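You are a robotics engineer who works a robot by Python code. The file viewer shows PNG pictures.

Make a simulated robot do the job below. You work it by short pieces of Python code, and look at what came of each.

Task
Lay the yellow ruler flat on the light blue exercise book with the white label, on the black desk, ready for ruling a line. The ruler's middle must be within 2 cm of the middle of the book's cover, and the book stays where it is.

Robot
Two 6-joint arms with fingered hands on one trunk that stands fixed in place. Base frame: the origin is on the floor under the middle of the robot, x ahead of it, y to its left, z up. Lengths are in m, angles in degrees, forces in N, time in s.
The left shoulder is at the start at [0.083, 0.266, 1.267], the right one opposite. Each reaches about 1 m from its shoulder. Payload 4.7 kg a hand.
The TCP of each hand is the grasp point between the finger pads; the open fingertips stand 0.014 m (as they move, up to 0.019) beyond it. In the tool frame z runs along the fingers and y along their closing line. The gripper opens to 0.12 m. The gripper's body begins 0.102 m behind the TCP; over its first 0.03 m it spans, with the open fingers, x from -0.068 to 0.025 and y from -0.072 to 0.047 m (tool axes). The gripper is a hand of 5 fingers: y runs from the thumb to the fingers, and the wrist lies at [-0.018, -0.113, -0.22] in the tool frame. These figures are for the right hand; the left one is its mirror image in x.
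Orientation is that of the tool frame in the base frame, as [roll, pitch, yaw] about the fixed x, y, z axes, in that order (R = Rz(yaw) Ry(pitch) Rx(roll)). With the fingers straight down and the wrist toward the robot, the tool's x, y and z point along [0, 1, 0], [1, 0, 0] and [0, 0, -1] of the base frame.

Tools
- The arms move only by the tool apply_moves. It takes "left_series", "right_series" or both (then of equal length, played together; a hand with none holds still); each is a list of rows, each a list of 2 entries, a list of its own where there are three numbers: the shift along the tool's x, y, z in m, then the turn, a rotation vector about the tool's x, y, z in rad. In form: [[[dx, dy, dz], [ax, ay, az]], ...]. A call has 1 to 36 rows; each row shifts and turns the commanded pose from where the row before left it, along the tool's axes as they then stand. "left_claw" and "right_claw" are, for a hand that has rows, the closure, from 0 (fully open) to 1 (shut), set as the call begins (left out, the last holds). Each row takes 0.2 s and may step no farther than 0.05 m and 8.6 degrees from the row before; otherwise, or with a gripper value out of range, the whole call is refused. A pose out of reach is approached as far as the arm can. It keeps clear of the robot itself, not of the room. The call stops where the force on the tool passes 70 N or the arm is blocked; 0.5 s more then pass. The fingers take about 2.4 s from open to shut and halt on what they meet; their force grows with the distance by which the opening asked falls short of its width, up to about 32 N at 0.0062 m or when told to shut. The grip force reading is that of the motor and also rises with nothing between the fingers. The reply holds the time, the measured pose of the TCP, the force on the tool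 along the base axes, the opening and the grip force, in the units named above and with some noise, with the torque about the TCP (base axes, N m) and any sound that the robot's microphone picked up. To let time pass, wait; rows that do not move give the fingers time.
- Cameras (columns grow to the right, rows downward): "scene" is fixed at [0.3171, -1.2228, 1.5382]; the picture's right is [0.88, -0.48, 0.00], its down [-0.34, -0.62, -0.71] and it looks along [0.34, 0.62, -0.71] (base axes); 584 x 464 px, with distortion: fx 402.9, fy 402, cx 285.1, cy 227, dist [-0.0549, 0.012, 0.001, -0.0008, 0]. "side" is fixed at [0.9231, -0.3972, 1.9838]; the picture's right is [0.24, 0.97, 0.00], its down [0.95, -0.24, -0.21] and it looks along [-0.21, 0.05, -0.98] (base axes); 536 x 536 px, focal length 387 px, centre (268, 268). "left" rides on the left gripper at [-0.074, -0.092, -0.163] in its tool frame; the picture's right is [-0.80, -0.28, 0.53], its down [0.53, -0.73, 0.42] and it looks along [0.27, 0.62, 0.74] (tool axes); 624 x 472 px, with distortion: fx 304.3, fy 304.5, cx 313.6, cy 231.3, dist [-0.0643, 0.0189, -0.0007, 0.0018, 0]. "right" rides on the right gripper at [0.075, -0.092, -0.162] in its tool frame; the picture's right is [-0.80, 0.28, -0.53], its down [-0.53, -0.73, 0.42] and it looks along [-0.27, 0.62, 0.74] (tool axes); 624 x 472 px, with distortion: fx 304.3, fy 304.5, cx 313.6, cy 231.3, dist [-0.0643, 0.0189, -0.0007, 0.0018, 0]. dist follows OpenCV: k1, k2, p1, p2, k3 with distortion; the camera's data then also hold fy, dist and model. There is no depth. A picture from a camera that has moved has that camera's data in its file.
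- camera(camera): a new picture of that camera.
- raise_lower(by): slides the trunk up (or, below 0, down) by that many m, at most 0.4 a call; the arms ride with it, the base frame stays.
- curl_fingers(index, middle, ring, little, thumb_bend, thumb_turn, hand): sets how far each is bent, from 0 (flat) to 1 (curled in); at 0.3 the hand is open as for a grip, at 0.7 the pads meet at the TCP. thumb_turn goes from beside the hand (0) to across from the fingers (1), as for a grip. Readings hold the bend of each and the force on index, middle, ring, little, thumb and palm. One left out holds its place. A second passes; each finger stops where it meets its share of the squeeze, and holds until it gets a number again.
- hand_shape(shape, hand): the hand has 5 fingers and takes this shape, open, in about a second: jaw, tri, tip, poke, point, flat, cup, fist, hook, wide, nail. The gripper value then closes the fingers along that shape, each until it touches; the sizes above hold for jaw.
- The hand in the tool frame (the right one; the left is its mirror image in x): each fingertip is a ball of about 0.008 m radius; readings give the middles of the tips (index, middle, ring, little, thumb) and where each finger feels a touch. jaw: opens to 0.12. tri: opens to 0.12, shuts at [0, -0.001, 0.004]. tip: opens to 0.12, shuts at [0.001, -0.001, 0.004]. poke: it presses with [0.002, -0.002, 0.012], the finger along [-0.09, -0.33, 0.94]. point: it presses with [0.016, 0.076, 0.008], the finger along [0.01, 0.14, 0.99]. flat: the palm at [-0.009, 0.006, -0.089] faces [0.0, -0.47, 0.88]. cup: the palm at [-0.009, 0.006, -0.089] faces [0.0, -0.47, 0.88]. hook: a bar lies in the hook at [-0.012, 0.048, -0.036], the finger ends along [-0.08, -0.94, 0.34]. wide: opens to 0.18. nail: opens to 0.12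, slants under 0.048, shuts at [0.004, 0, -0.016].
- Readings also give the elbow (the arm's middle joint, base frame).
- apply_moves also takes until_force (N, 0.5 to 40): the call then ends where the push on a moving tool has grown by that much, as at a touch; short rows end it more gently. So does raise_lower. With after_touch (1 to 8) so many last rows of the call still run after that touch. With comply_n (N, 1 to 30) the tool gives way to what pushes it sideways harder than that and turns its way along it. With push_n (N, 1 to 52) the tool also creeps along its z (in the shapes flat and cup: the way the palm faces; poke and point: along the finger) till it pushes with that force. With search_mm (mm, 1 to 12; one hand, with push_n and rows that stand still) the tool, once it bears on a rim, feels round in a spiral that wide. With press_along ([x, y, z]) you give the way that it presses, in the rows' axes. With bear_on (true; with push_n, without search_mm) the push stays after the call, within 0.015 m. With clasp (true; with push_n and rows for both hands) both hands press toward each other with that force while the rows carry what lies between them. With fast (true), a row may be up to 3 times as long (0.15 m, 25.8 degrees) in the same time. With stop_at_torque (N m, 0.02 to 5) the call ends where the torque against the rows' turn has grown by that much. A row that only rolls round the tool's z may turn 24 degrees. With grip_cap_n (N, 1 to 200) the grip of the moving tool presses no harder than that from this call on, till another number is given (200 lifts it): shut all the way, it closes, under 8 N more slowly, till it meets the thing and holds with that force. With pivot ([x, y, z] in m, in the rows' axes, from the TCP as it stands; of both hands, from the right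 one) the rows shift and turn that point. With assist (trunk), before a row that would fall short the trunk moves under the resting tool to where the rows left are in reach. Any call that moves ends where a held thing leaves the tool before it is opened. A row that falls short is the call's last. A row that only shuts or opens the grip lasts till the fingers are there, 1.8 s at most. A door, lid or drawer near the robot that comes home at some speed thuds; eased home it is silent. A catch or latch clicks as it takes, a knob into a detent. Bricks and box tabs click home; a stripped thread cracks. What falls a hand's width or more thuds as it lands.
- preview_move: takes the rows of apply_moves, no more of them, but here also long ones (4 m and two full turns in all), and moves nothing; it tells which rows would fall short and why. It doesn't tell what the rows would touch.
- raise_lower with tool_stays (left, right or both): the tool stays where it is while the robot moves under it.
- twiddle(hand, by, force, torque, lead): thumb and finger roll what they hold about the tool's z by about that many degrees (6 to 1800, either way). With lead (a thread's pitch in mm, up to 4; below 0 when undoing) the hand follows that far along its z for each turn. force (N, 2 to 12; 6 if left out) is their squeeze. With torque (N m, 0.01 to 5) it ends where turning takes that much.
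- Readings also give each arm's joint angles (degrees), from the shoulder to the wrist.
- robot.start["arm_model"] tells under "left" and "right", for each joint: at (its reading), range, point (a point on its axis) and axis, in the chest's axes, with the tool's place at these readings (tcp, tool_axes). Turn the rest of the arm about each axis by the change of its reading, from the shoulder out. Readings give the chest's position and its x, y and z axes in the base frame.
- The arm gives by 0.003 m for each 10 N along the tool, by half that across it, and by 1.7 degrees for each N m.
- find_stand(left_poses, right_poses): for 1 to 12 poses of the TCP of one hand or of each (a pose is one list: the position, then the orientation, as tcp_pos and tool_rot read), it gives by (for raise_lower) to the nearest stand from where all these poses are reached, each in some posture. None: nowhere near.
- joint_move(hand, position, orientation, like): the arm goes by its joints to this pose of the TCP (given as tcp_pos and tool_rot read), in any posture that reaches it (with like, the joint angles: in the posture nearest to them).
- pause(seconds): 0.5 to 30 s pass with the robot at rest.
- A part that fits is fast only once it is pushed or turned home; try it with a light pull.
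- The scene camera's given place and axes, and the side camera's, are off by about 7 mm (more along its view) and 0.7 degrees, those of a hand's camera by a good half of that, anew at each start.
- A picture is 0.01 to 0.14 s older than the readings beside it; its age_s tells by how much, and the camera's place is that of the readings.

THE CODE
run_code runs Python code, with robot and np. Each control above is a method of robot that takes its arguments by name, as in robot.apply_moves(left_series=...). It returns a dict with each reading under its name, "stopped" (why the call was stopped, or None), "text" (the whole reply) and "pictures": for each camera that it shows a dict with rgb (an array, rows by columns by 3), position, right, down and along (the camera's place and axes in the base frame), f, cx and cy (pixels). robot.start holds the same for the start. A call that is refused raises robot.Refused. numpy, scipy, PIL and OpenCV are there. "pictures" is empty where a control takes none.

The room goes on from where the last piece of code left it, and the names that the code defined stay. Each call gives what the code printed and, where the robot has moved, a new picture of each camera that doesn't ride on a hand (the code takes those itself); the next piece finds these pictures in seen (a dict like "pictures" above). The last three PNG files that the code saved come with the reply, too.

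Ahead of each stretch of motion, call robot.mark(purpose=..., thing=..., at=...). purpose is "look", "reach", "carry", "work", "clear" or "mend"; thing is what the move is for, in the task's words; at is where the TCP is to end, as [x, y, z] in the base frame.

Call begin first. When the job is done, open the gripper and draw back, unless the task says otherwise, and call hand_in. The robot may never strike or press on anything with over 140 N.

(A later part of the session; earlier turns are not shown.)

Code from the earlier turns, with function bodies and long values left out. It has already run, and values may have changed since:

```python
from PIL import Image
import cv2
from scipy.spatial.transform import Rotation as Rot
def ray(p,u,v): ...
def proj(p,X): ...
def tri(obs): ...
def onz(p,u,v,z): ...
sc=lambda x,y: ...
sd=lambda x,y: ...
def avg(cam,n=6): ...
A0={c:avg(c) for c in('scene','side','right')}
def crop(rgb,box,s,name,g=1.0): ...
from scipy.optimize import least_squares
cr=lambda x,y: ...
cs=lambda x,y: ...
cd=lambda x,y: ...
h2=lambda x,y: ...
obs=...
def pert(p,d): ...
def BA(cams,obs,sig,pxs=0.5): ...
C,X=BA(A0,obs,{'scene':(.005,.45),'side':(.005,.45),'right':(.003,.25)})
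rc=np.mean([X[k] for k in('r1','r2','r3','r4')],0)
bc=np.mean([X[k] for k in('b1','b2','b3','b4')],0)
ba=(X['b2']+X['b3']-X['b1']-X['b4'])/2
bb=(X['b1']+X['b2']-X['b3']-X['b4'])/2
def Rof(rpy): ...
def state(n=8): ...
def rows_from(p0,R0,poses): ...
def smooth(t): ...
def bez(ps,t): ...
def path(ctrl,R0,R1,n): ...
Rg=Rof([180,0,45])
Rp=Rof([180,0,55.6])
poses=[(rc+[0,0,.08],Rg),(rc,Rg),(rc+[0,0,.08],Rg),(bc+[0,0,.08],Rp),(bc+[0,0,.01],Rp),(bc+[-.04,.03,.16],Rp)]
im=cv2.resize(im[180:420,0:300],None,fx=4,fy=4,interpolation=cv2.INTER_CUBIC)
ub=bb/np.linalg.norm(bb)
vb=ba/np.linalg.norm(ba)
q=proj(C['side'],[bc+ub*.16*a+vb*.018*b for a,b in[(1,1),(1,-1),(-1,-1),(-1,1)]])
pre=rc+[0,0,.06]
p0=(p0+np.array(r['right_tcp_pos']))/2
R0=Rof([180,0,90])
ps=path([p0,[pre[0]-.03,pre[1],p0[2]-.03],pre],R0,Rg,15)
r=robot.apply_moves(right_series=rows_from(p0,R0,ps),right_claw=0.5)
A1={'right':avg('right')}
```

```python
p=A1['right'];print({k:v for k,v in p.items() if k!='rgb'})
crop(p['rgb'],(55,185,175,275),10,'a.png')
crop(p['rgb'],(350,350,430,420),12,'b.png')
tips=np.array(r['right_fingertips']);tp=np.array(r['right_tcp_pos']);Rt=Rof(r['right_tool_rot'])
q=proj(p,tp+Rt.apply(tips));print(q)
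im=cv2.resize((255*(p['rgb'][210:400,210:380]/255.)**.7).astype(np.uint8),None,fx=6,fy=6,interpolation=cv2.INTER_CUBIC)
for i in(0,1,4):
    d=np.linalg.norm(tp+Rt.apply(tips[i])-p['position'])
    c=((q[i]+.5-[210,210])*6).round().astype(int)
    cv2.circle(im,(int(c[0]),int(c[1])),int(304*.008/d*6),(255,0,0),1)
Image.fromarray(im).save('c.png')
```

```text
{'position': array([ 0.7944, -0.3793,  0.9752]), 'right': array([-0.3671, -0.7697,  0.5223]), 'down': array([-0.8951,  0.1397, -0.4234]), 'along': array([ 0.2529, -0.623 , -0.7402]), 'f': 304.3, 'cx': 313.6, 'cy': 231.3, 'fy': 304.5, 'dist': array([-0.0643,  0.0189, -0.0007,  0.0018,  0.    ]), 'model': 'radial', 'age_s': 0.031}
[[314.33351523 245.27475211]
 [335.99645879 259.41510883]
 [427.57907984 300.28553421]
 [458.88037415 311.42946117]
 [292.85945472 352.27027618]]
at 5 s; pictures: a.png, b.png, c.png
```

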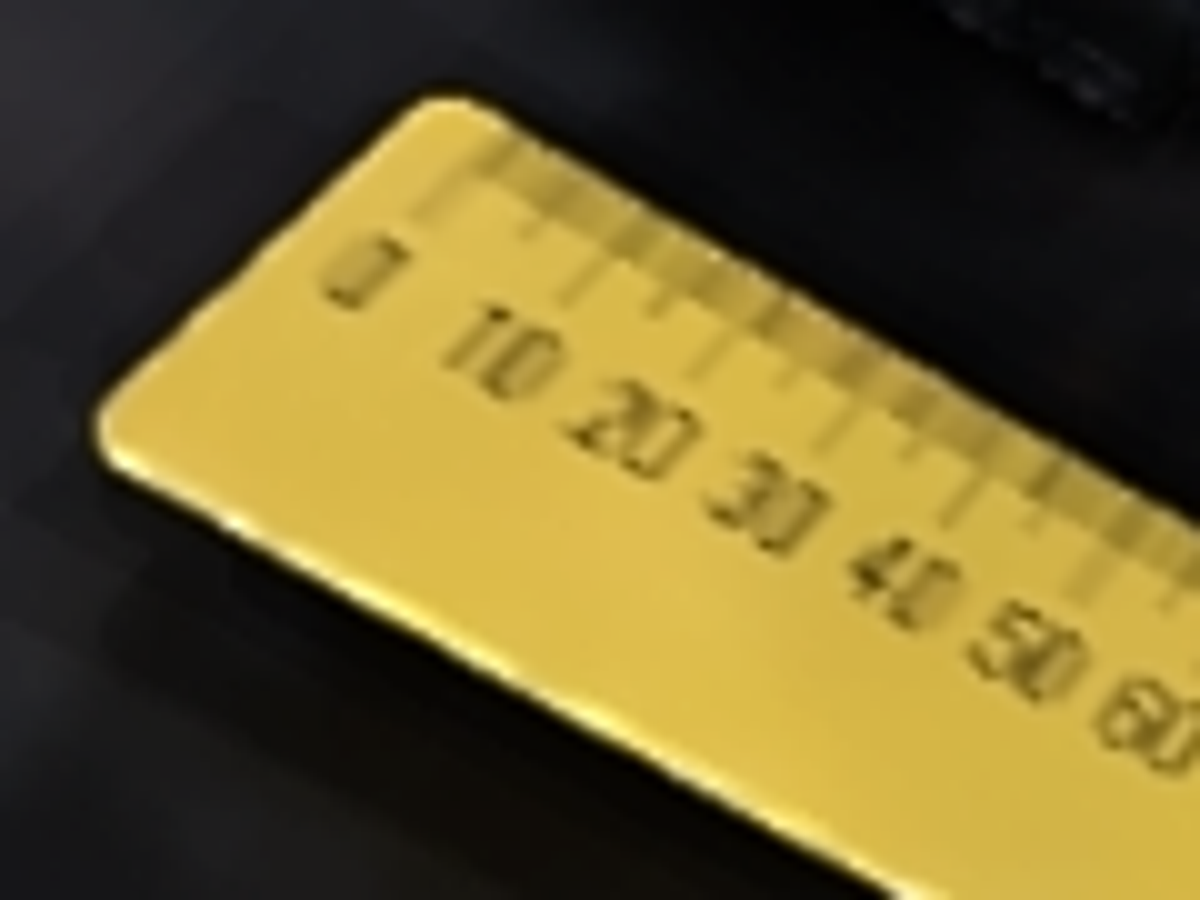

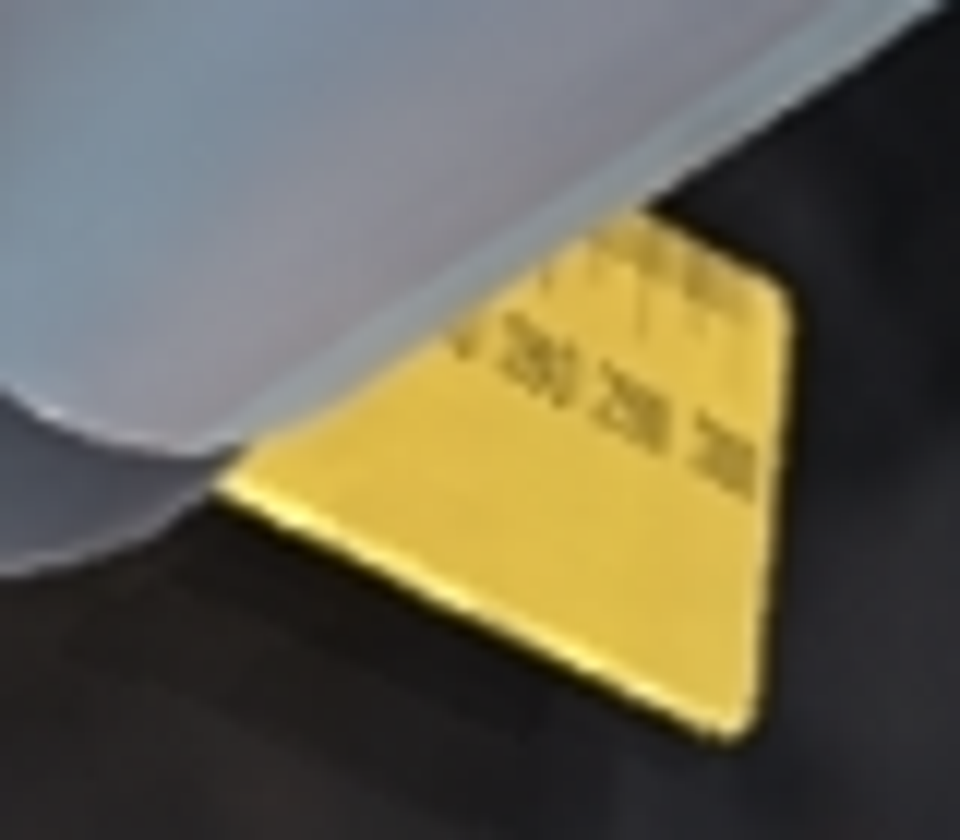

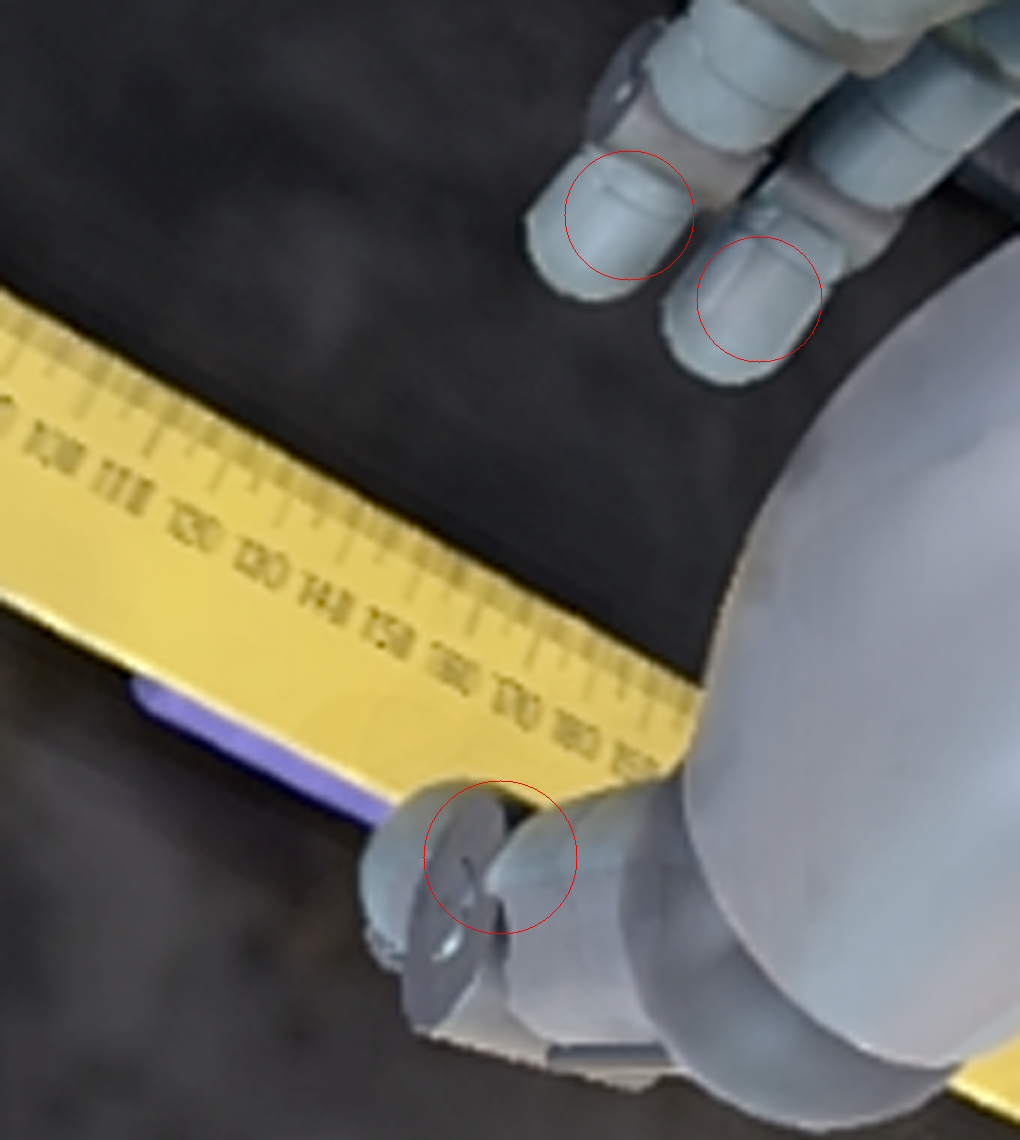

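```python
ca=lambda x,y:(55+x/10-.5,185+y/10-.5)
cb=lambda x,y:(350+x/12-.5,350+y/12-.5)
cc=lambda x,y:(210+x/6-.5,210+y/6-.5)
# nominal camera in tool frame
def toolpose(p):
    Rc=np.array([p['right'],p['down'],p['along']]).T
    return Rc
cams={'scene':A0['scene'],'side':A0['side'],'h0':A0['right'],'h1':A1['right']}
def handpert(p,he,d):
    Rc=toolpose(p)
    return pert(p,np.r_[Rc@he[:3]+d[:3],Rc@he[3:]+d[3:]])
ob={k:{('h0' if c=='right' else c):uv for c,uv in o.items()} for k,o in obs.items()}
ob['r3']['h1']=ca(445,78);ob['r4']['h1']=ca(78,440);ob['r1']['h1']=cb(752,755);ob['r2']['h1']=cb(797,285)
dig={0:ca(367,273),10:ca(505,355),20:ca(635,432),30:ca(768,505),40:ca(905,582),50:ca(1028,655),100:cc(57,448),120:cc(195,526),130:cc(260,563),150:cc(390,635),170:cc(517,702),180:cc(576,735),280:cb(540,360),290:cb(630,410),300:cb(722,458)}
tipobs={0:cc(592,234),1:cc(730,319),4:cc(440,860)}
tipw=tp+Rt.apply(tips)
def model(x):
    he=x[:6];Cm={'scene':pert(cams['scene'],x[6:12]),'side':pert(cams['side'],x[12:18]),'h0':handpert(cams['h0'],he,x[18:24]),'h1':handpert(cams['h1'],he,x[24:30])}
    c=x[30:33];a,L,W,vd=x[33:37];u=np.array([np.cos(a),np.sin(a),0]);v=np.array([np.sin(a),-np.cos(a),0])
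    Xm={'r1':c-u*L/2-v*W/2,'r2':c-u*L/2+v*W/2,'r3':c+u*L/2+v*W/2,'r4':c+u*L/2-v*W/2}
    b=x[37:40];a2,L2,W2=x[40:43];u2=np.array([np.cos(a2),np.sin(a2),0]);v2=np.array([np.sin(a2),-np.cos(a2),0])
    Xm.update({'b1':b+u2*W2/2-v2*L2/2,'b2':b+u2*W2/2+v2*L2/2,'b3':b-u2*W2/2+v2*L2/2,'b4':b-u2*W2/2-v2*L2/2})
    return Cm,Xm,(c,u,v,vd)
def res(x,usetips):
    Cm,Xm,(c,u,v,vd)=model(x)
    r=list(x[:3]/.003)+list(x[3:6]/np.radians(.3))
    for o in(6,12):r+=list(x[o:o+3]/.005)+list(x[o+3:o+6]/np.radians(.45))
    for o in(18,24):r+=list(x[o:o+3]/.0008)+list(x[o+3:o+6]/np.radians(.1))
    for k in Xm:
        for cn,uv in ob[k].items(): r+=list((proj(Cm[cn],Xm[k])[0]-uv)/.7)
    for d,uv in dig.items(): r+=list((proj(Cm['h1'],c+u*(150-d)/1000+v*vd)[0]-uv)/.5)
    if usetips:
        for i,uv in tipobs.items(): r+=list((proj(handpert(cams['h1'],x[:6],np.zeros(6)),tipw[i])[0]-uv)/1.)
    return np.array(r)
x0=np.r_[np.zeros(30),rc,np.radians(45),.315,.036,0,bc,np.radians(55.6),.3,.21]
for ut in(0,1):
    s=least_squares(res,x0,args=(ut,),x_scale=.01);x=s.x
    sd_=np.sqrt(np.diag(np.linalg.inv(s.jac.T@s.jac)))
    print('tips',ut,'cost',2*s.cost,len(s.fun),'he',(x[:3]*1000).round(1),np.degrees(x[3:6]).round(2))
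    print(' ruler',x[30:33].round(4),sd_[30:33].round(4),np.degrees(x[33]).round(2),x[34:37].round(4))
    print(' book',x[37:40].round(4),sd_[37:40].round(4),np.degrees(x[40]).round(2),x[41:43].round(4))
    print(' tip res',[(proj(handpert(cams['h1'],x[:6],np.zeros(6)),tipw[i])[0]-uv).round(1) for i,uv in tipobs.items()])
    globals()['x%d_'%ut]=x
```

```text
tips 0 cost 44.896215772318406 114 he [ 3.2 -1.5 -1.4] [-0.15 -0.29  0.01]
 ruler [ 0.8051 -0.4949  0.7564] [0.0021 0.002  0.0028] 45.16 [0.3117 0.0353 0.0018]
 book [ 0.6038 -0.8287  0.7363] [0.0019 0.002  0.0033] 55.78 [0.2977 0.2106]
 tip res [array([ 3.3, -2.1]), array([ 1.9, -2.2]), array([6.3, 0. ])]
tips 1 cost 54.89181715778808 120 he [ 6.1 -2.6 -2.9] [-0.13 -0.36 -0.11]
 ruler [ 0.8048 -0.496   0.7595] [0.001  0.0012 0.0016] 45.28 [0.3116 0.0353 0.0019]
 book [ 0.6042 -0.8296  0.7397] [0.0014 0.0016 0.0022] 55.88 [0.2971 0.2103]
 tip res [array([-0.2, -0.6]), array([-1.7, -0.8]), array([1.8, 0.9])]
at 5 s; pictures: none, as the robot has not moved
```

```python
Cm,Xm,(c,u,v,vd)=model(x1_)
def line_vz(obsl):
    A=[];b=[]
    for cam,uv in obsl:
        o,d=ray(cam,*uv);o2=np.array([(o-c)@v,o[2]]);d2=np.array([d@v,d[2]]);n=np.array([-d2[1],d2[0]]);n/=np.linalg.norm(n)
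        A.append(n);b.append(n@o2)
    return np.linalg.lstsq(np.array(A),np.array(b),rcond=None)[0]
print('eraser near lower edge v,z',line_vz([(Cm['h0'],cr(326,540)),(Cm['h0'],cr(378,668)),(Cm['h1'],cc(150,720)),(Cm['h1'],cc(370,823))]))
for z in(.735,.74):
    print(z,[(round((onz(Cm['h1'],*cc(*q),z)-c)@u,4),round((onz(Cm['h1'],*cc(*q),z)-c)@v,4)) for q in[(135,705),(370,823)]])
S1=avg('scene')
im=cv2.resize((255*(S1['rgb'][150:255,280:360]/255.)**.6).astype(np.uint8),None,fx=11,fy=11,interpolation=cv2.INTER_CUBIC)
q=proj(Cm['scene'],tipw)
for i in(0,1,4):
    d=np.linalg.norm(tipw[i]-Cm['scene']['position']);cx_=((q[i]+.5-[280,150])*11).round().astype(int)
    cv2.circle(im,(int(cx_[0]),int(cx_[1])),int(403*.008/d*11),(255,0,0),1)
Image.fromarray(im).save('a.png')
```

```text
eraser near lower edge v,z [-0.01538709  0.73806048]
0.735 [(np.float64(0.0218), np.float64(-0.0142)), (np.float64(-0.0155), np.float64(-0.0139))]
0.74 [(np.float64(0.0228), np.float64(-0.0157)), (np.float64(-0.0138), np.float64(-0.0154))]
at 5 s; pictures: a.png
```

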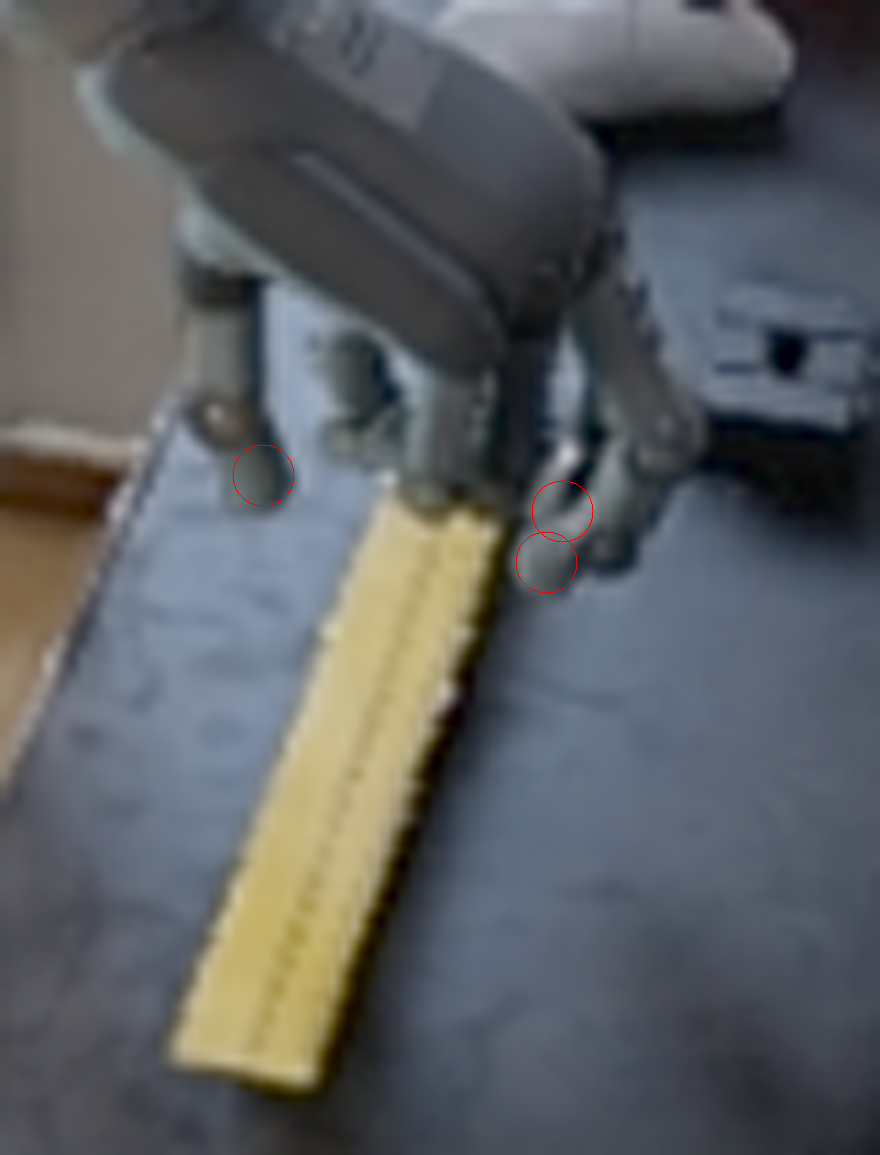

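```python
g=np.array([c[0],c[1],0.7620]);Rg=Rof([180,0,45.3])
robot.mark(purpose='reach',thing='yellow ruler',at=[float(a) for a in g])
ps=path([tp,[g[0],g[1],.79],g],Rt,Rg,6)
r=robot.apply_moves(right_series=rows_from(tp,Rt,ps),right_claw=0.58,until_force=4)
def show(r):
    print(r['stopped'],r['clock'])
    for k in r:
        if k.startswith('right') : print(k,r[k])
    for l in r['text'].split('\n'):
        if not l.startswith(('left','right','chest','trunk','clock')):print('>',l)
show(r)
A2=avg('right');S2=avg('scene')
crop(A2['rgb'],(200,190,400,400),5,'a.png',.7)
crop(S2['rgb'],(280,160,360,255),11,'b.png',.6)
```

```text
None 7.7
right_tcp_pos [0.8067, -0.4958, 0.7618]
right_tool_rot [180.0, 0.0, 45.2]
right_ft_force [-0.5, 0.8, 0.2]
right_torque [-0.04, -0.03, -0.01]
right_grip_width 0.0496
right_finger_force 0.0
right_shape tri
right_bend [0.53, 0.53, 0.95, 0.96, 0.54, 1.0]
right_finger forces [0.1, 0.0, 0.0, 0.0, 0.0, 0.0]
right_fingertips [[0.0092, 0.0331, 0.005], [-0.0108, 0.0325, 0.0044], [-0.0303, -0.008, -0.0659], [-0.0433, -0.0092, -0.073], [0.0004, -0.034, 0.0041]]
right_joint angles [40.0, 23.6, 0.0, 53.3, -3.9, -67.0, 46.6]
right_elbow [0.3823, -0.4, 0.9908]
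right joints allow a turn about the tool's z of [40.0, -70.0]
at 8 s; pictures: scene, side, a.png, b.png
```

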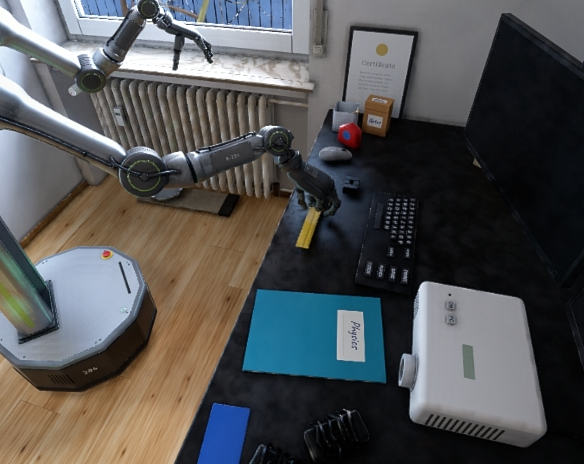

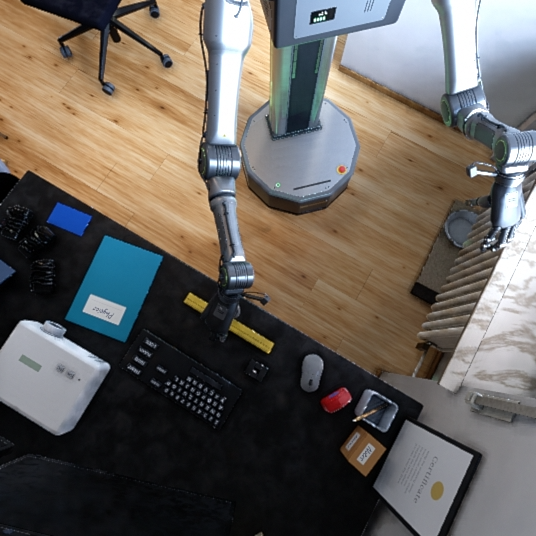

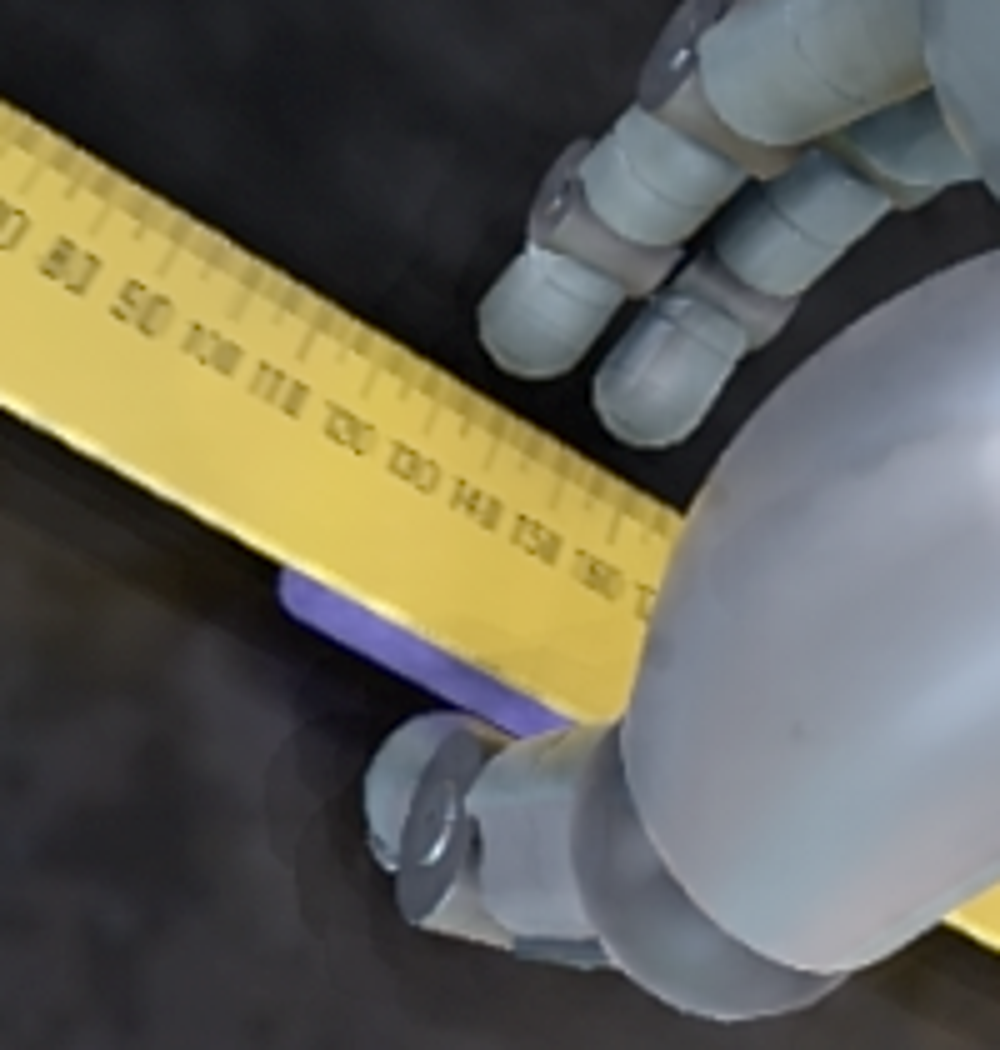

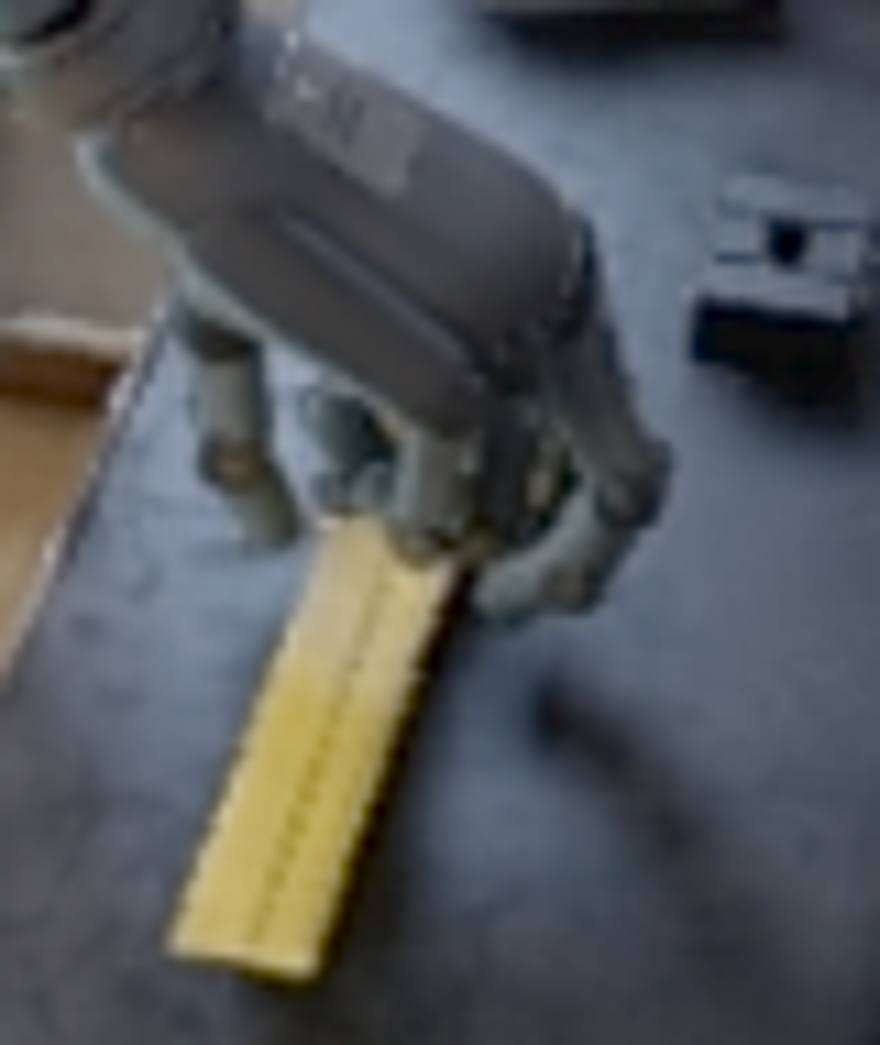

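```python
c5=lambda x,y:(200+x/5-.5,190+y/5-.5)
he=x1_[:6];H2=handpert(A2,he,np.zeros(6))
def edge_pts(p,col_range,guess,sign):
    # subpixel yellow boundary along columns
    im=p['rgb'].astype(float);Y=(im[...,0]+im[...,1])/2-im[...,2];out=[]
    for cx_ in col_range:
        gy=int(round(guess(cx_)));seg=Y[gy-6:gy+7,cx_][::sign]
        ins=np.median(seg[:3]);o=np.median(seg[-3:])
        if ins-o<50: continue
        th=(ins+o)/2;k=np.where(seg<th)[0]
        if len(k)==0 or k[0]==0: continue
        k=k[0];f=k-1+(seg[k-1]-th)/(seg[k-1]-seg[k])
        out.append((cx_,gy+sign*(f-6)))
    return np.array(out)
def guess_line(cam,a,b):
    q=proj(cam,np.linspace(a,b,50));o=np.argsort(q[:,0]);return lambda x:np.interp(x,q[o,0],q[o,1])
far=edge_pts(A2,range(70,300,6),guess_line(H2,Xm['r2'],Xm['r3']),-1)
near=edge_pts(A2,range(20,250,6),guess_line(H2,Xm['r1'],Xm['r4']),1)
dig2={80:c5(68,268),90:c5(141,311),100:c5(212,351),110:c5(278,391),120:c5(348,429),130:c5(414,469),140:c5(476,505),150:c5(536,540),160:c5(597,575)}
print('vs fit: far',np.mean([(onz(H2,*q,c[2])-c)@v for q in far]).round(4),'near',np.mean([(onz(H2,*q,c[2])-c)@v for q in near]).round(4),len(far),len(near))
for d,q in dig2.items():
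    e=onz(H2,*q,c[2])-c;print(d,round(e@u*1000-(150-d),1),round(e@v*1000,1))
Rc=toolpose(A2);Rc_t=np.array([[-0.80,0.28,-0.53],[-0.53,-0.73,0.42],[-0.27,0.62,0.74]]).T
tp2=np.array(r['right_tcp_pos']);Rt2=Rof(r['right_tool_rot'])
print('cam in tool',Rt2.inv().apply(A2['position']-tp2),Rt.inv().apply(A1['right']['position']-tp))
print('ruler top centre in tool',Rt2.inv().apply(c-tp2))
print(proj(H2,tp2+Rt2.apply(np.array(r['right_fingertips'])[[0,1,4]])),c5(533,326),c5(647,395),c5(430,778))
Image.fromarray(A2['rgb']).resize((1248,944),Image.BICUBIC).save('a.png')
```

```text
vs fit: far 0.0161 near -0.0181 35 33
80 1.3 1.1
90 1.2 1.1
100 1.2 1.4
110 1.5 1.2
120 1.3 1.6
130 1.1 1.5
140 1.4 1.5
150 1.7 1.5
160 1.7 1.6
cam in tool [ 0.07513429 -0.09222786 -0.1609    ] [ 0.07401941 -0.09238716 -0.16201849]
ruler top centre in tool [-0.00145338 -0.00120289  0.00231639]
[[308.27652737 253.52872966]
 [330.32361381 267.72670337]
 [288.08203012 347.26188232]] (306.1, 254.7) (328.9, 268.5) (285.5, 345.1)
at 8 s; pictures: a.png
```

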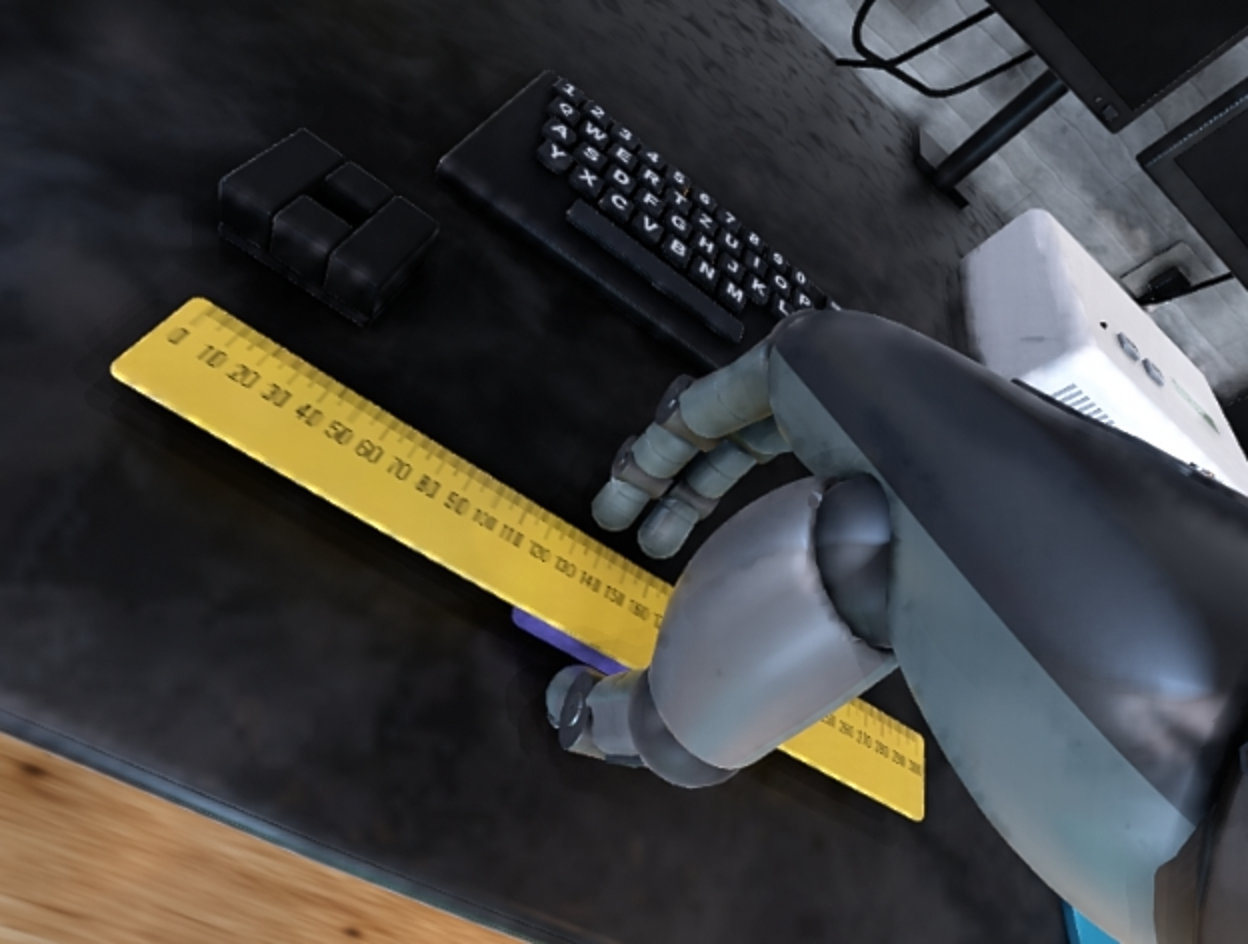

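```python
robot.mark(purpose='reach',thing='yellow ruler',at=[float(a) for a in g])
r=robot.apply_moves(right_series=[[[0,0,0],[0,0,0]]],right_claw=1.0,grip_cap_n=6)
show(r)
A3=avg('right')
Image.fromarray(A3['rgb']).resize((1248,944),Image.BICUBIC).save('a.png')
crop(A3['rgb'],(200,190,400,400),5,'b.png',.7)
```

```text
None 9.1
right_tcp_pos [0.8068, -0.4957, 0.7617]
right_tool_rot [180.0, 0.0, 45.2]
right_ft_force [0.6, 0.9, 0.2]
right_mean force [-0.01, -0.16, 0.06]
right_torque [0.01, 0.01, -0.01]
right_grip_width 0.0328
right_finger_force 5.9
right_shape tri
right_bend [0.61, 0.6, 0.97, 0.98, 0.59, 1.0]
right_finger forces [2.5, 2.6, 0.0, 0.1, 5.4, 0.0]
right_fingertips [[0.0106, 0.0226, 0.0036], [-0.0109, 0.023, 0.0042], [-0.029, -0.0081, -0.0683], [-0.0431, -0.01, -0.0757], [0.0004, -0.0255, 0.0031]]
right_touch [[0.0099, 0.0157, 0.004], [-0.011, 0.016, 0.0042], None, None, [0.0001, -0.0176, 0.0033]]
right_joint angles [40.0, 23.6, 0.0, 53.3, -3.9, -67.0, 46.6]
right_elbow [0.3823, -0.4, 0.9908]
right joints allow a turn about the tool's z of [40.0, -70.0]
at 9 s; pictures: scene, side, a.png, b.png
```

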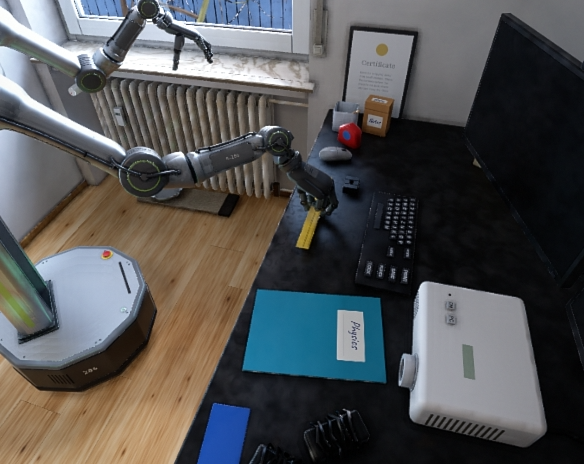

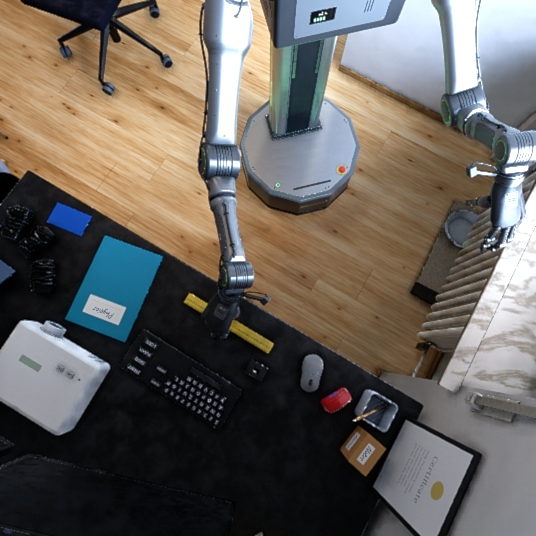

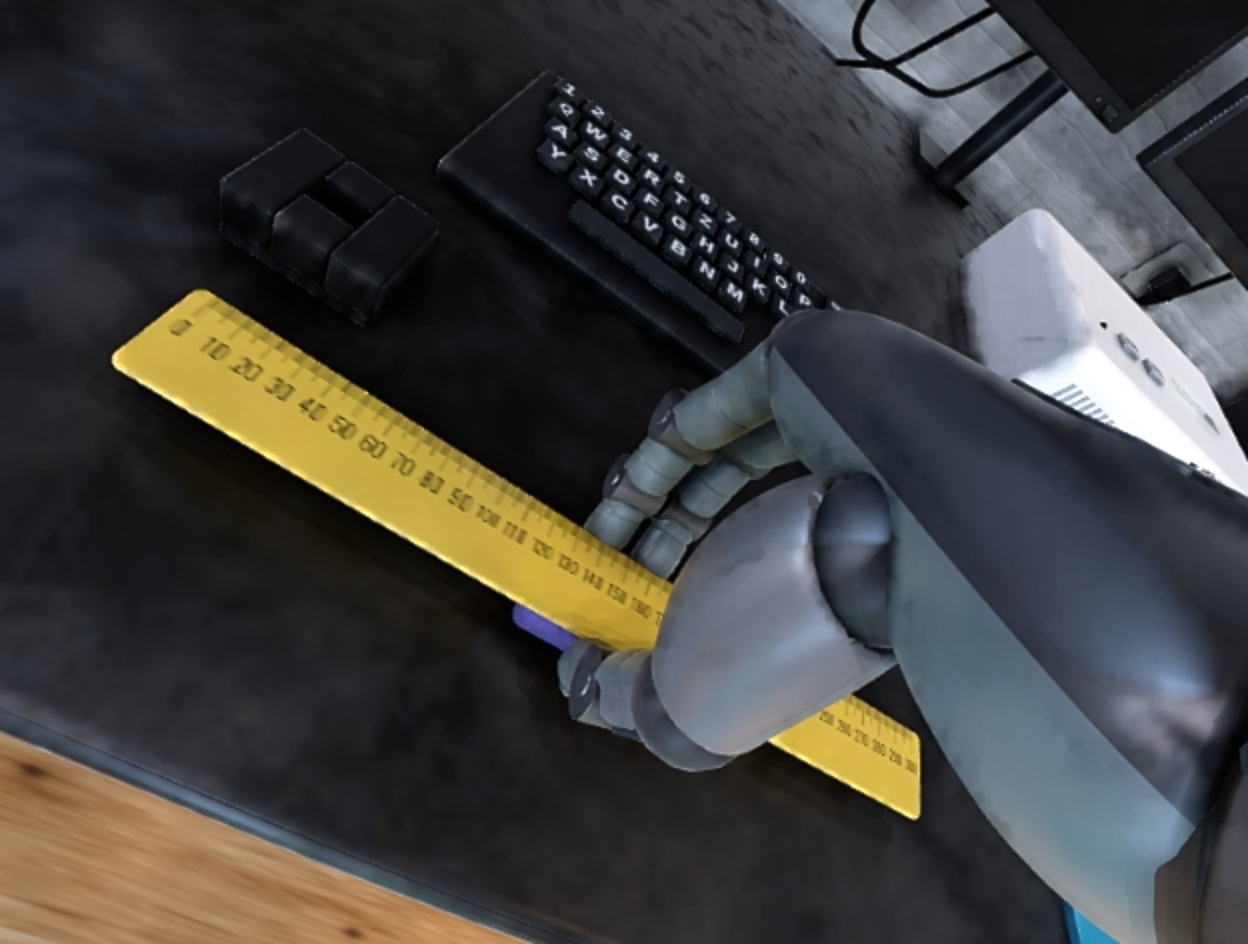

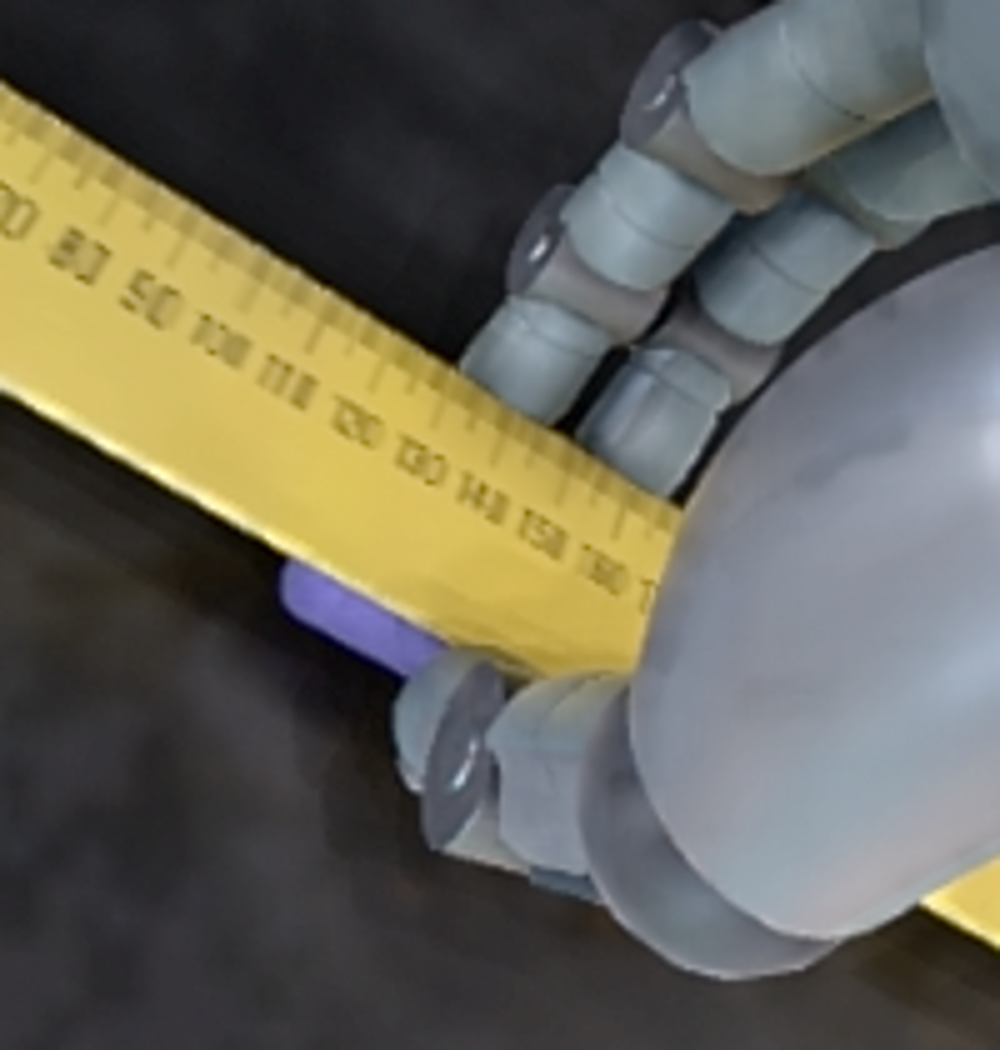

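```python
tp3=np.array(r['right_tcp_pos']);Rt3=Rof(r['right_tool_rot'])
B=x1_[37:40];Rp=Rof([180,0,55.8])
over=np.array([B[0],B[1],0.778])-Rp.apply([0,-.001,0])
robot.mark(purpose='carry',thing='yellow ruler',at=[float(over[0]),float(over[1]),0.752])
ps=path([tp3,tp3+[0,0,.085],tp3+[0,0,.085],over+[0,0,.06],over],Rt3,Rp,20)
for q,_ in ps[:6]:print((q-tp3).round(4))
r=robot.apply_moves(right_series=rows_from(tp3,Rt3,ps))
show(r)
A4=avg('right');S4=avg('scene');D4=avg('side')
Image.fromarray(A4['rgb']).resize((1248,944),Image.BICUBIC).save('a.png')
crop(S4['rgb'],(220,170,420,420),4,'b.png',.7)
crop(D4['rgb'],(20,210,290,380),4,'c.png',.7)
```

```text
[-0.     -0.      0.0033]
[-0.     -0.0001  0.0126]
[-0.0006 -0.001   0.0274]
[-0.0039 -0.0064  0.0457]
[-0.0132 -0.0218  0.0604]
[-0.0265 -0.0439  0.0682]
stopped in row 14 (right hand): the held thing left the tool; the commanded pose is now the measured one 12.3
right_tcp_pos [0.6807, -0.6986, 0.8291]
right_tool_rot [-179.8, 0.2, 51.5]
right_ft_force [1.1, -0.2, 0.1]
right_torque [-0.02, 0.01, -0.03]
right_grip_width 0.0155
right_finger_force 0.0
right_shape tri
right_bend [0.64, 0.65, 0.95, 0.96, 0.64, 1.0]
right_finger forces [0.0, 0.0, 0.0, 0.0, 0.1, 0.0]
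right_fingertips [[0.0103, 0.017, 0.0049], [-0.0108, 0.0148, 0.0049], [-0.03, -0.0087, -0.0652], [-0.043, -0.0102, -0.0741], [-0.0003, -0.0183, 0.0038]]
right_joint angles [24.0, 48.4, 0.0, 69.8, 26.2, -67.4, 32.8]
right_elbow [0.2575, -0.572, 1.0244]
right joints allow a turn about the tool's z of [80.0, -70.0]
> heard: thud
> stopped in row 14 (right hand): the held thing left the tool; the commanded pose is now the measured one
at 13 s; pictures: scene, side, a.png, b.png, c.png
```

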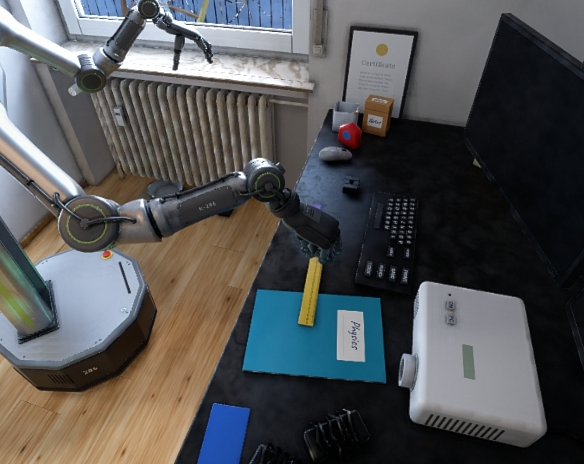

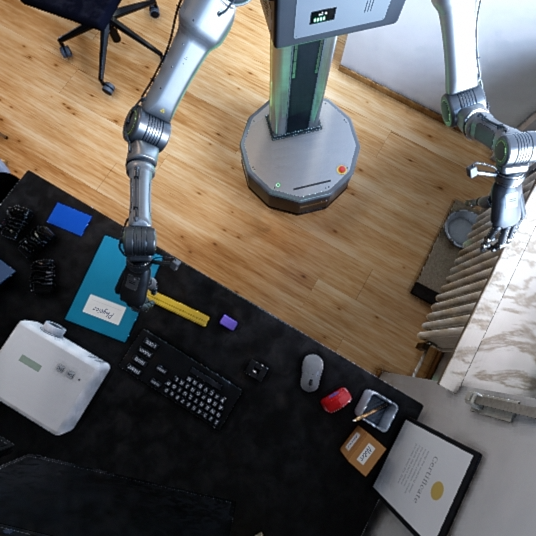

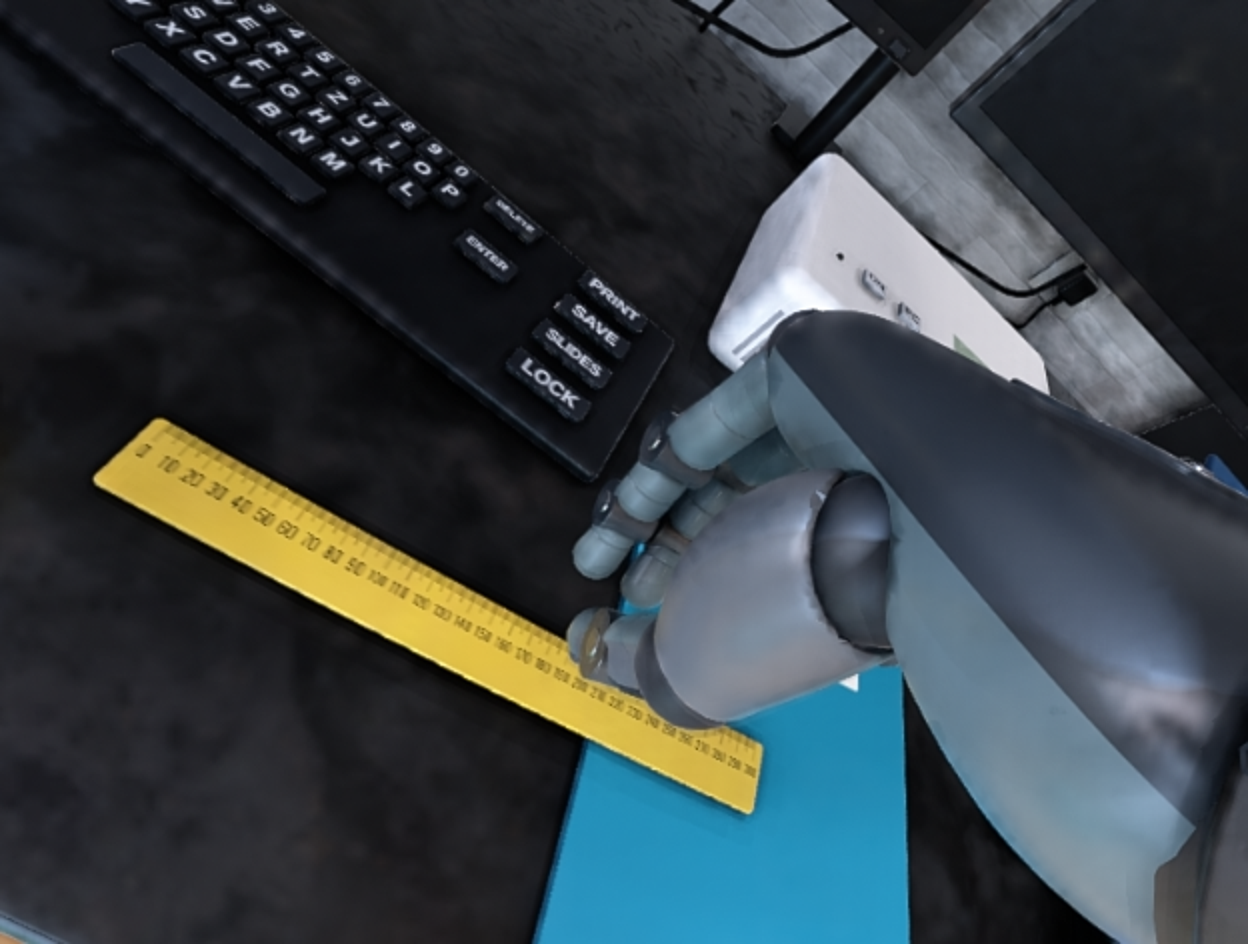

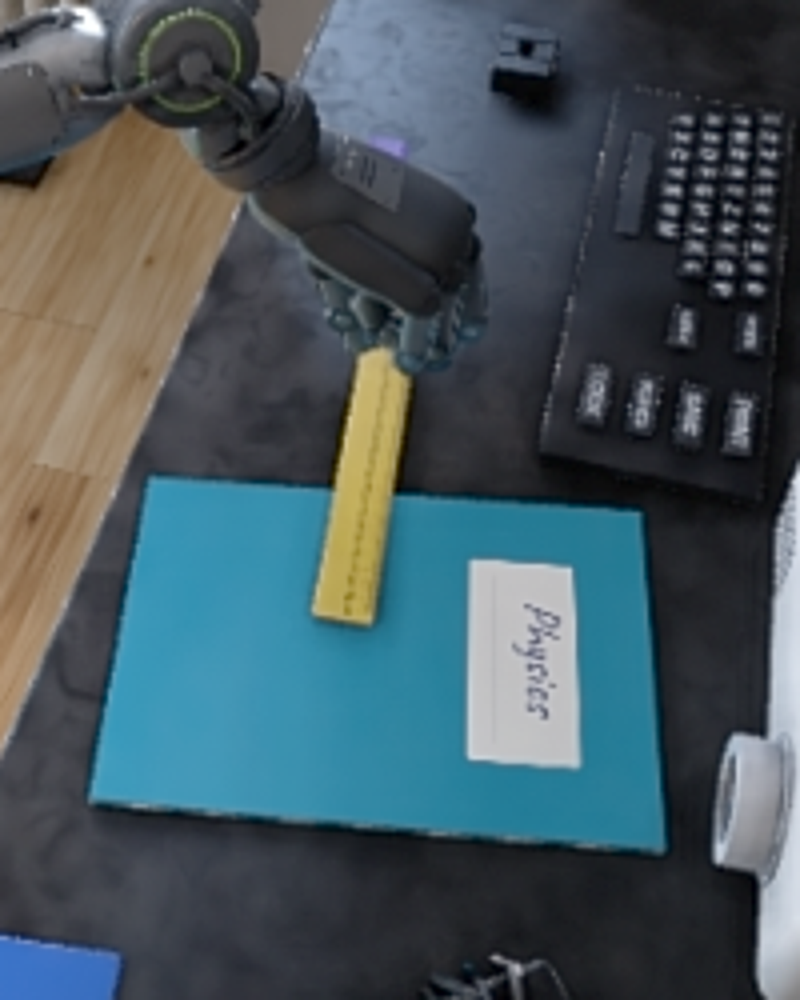

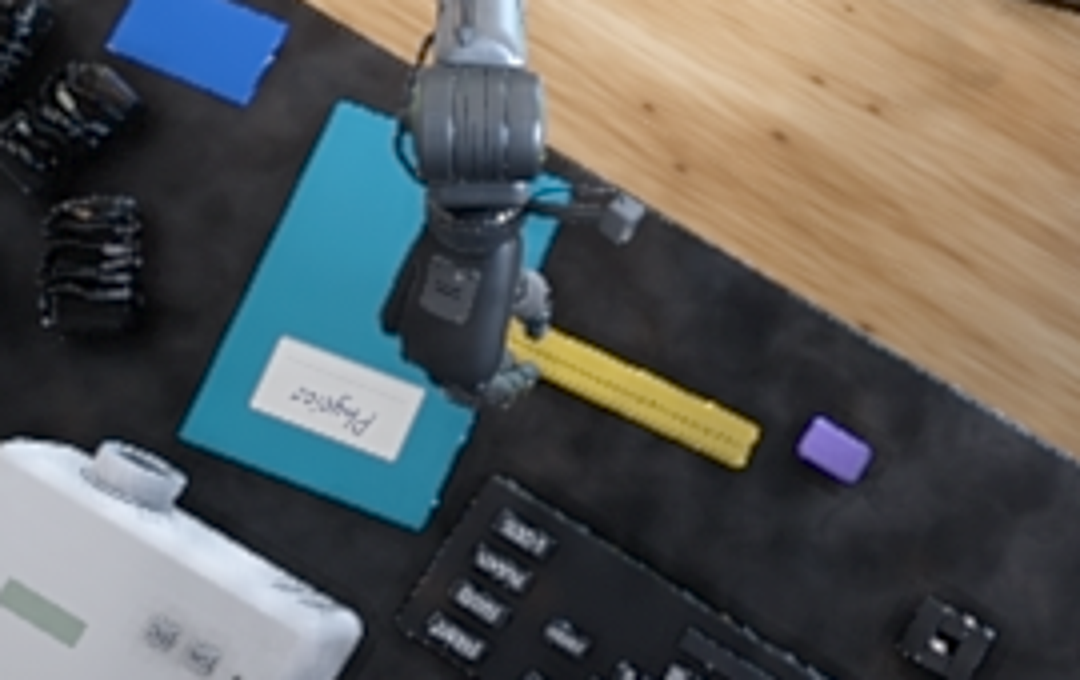

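```python
tp4=np.array(r['right_tcp_pos']);Rt4=Rof(r['right_tool_rot'])
H4=handpert(A4,he,np.zeros(6))
crop(A4['rgb'],(35,195,155,285),10,'a.png')
crop(A4['rgb'],(250,340,400,472),8,'b.png',.7)
d=np.abs(D4['rgb'].astype(int)-A0['side']['rgb']).max(2)
d2=np.abs(S4['rgb'].astype(int)-A0['scene']['rgb']).max(2)
im=np.zeros((536,1120),np.uint8);im[:,:536]=np.clip(d*3,0,255);im[:464,536:]=np.clip(d2*3,0,255)
Image.fromarray(im).save('c.png')
```

```text
at 13 s; pictures: a.png, b.png, c.png
```

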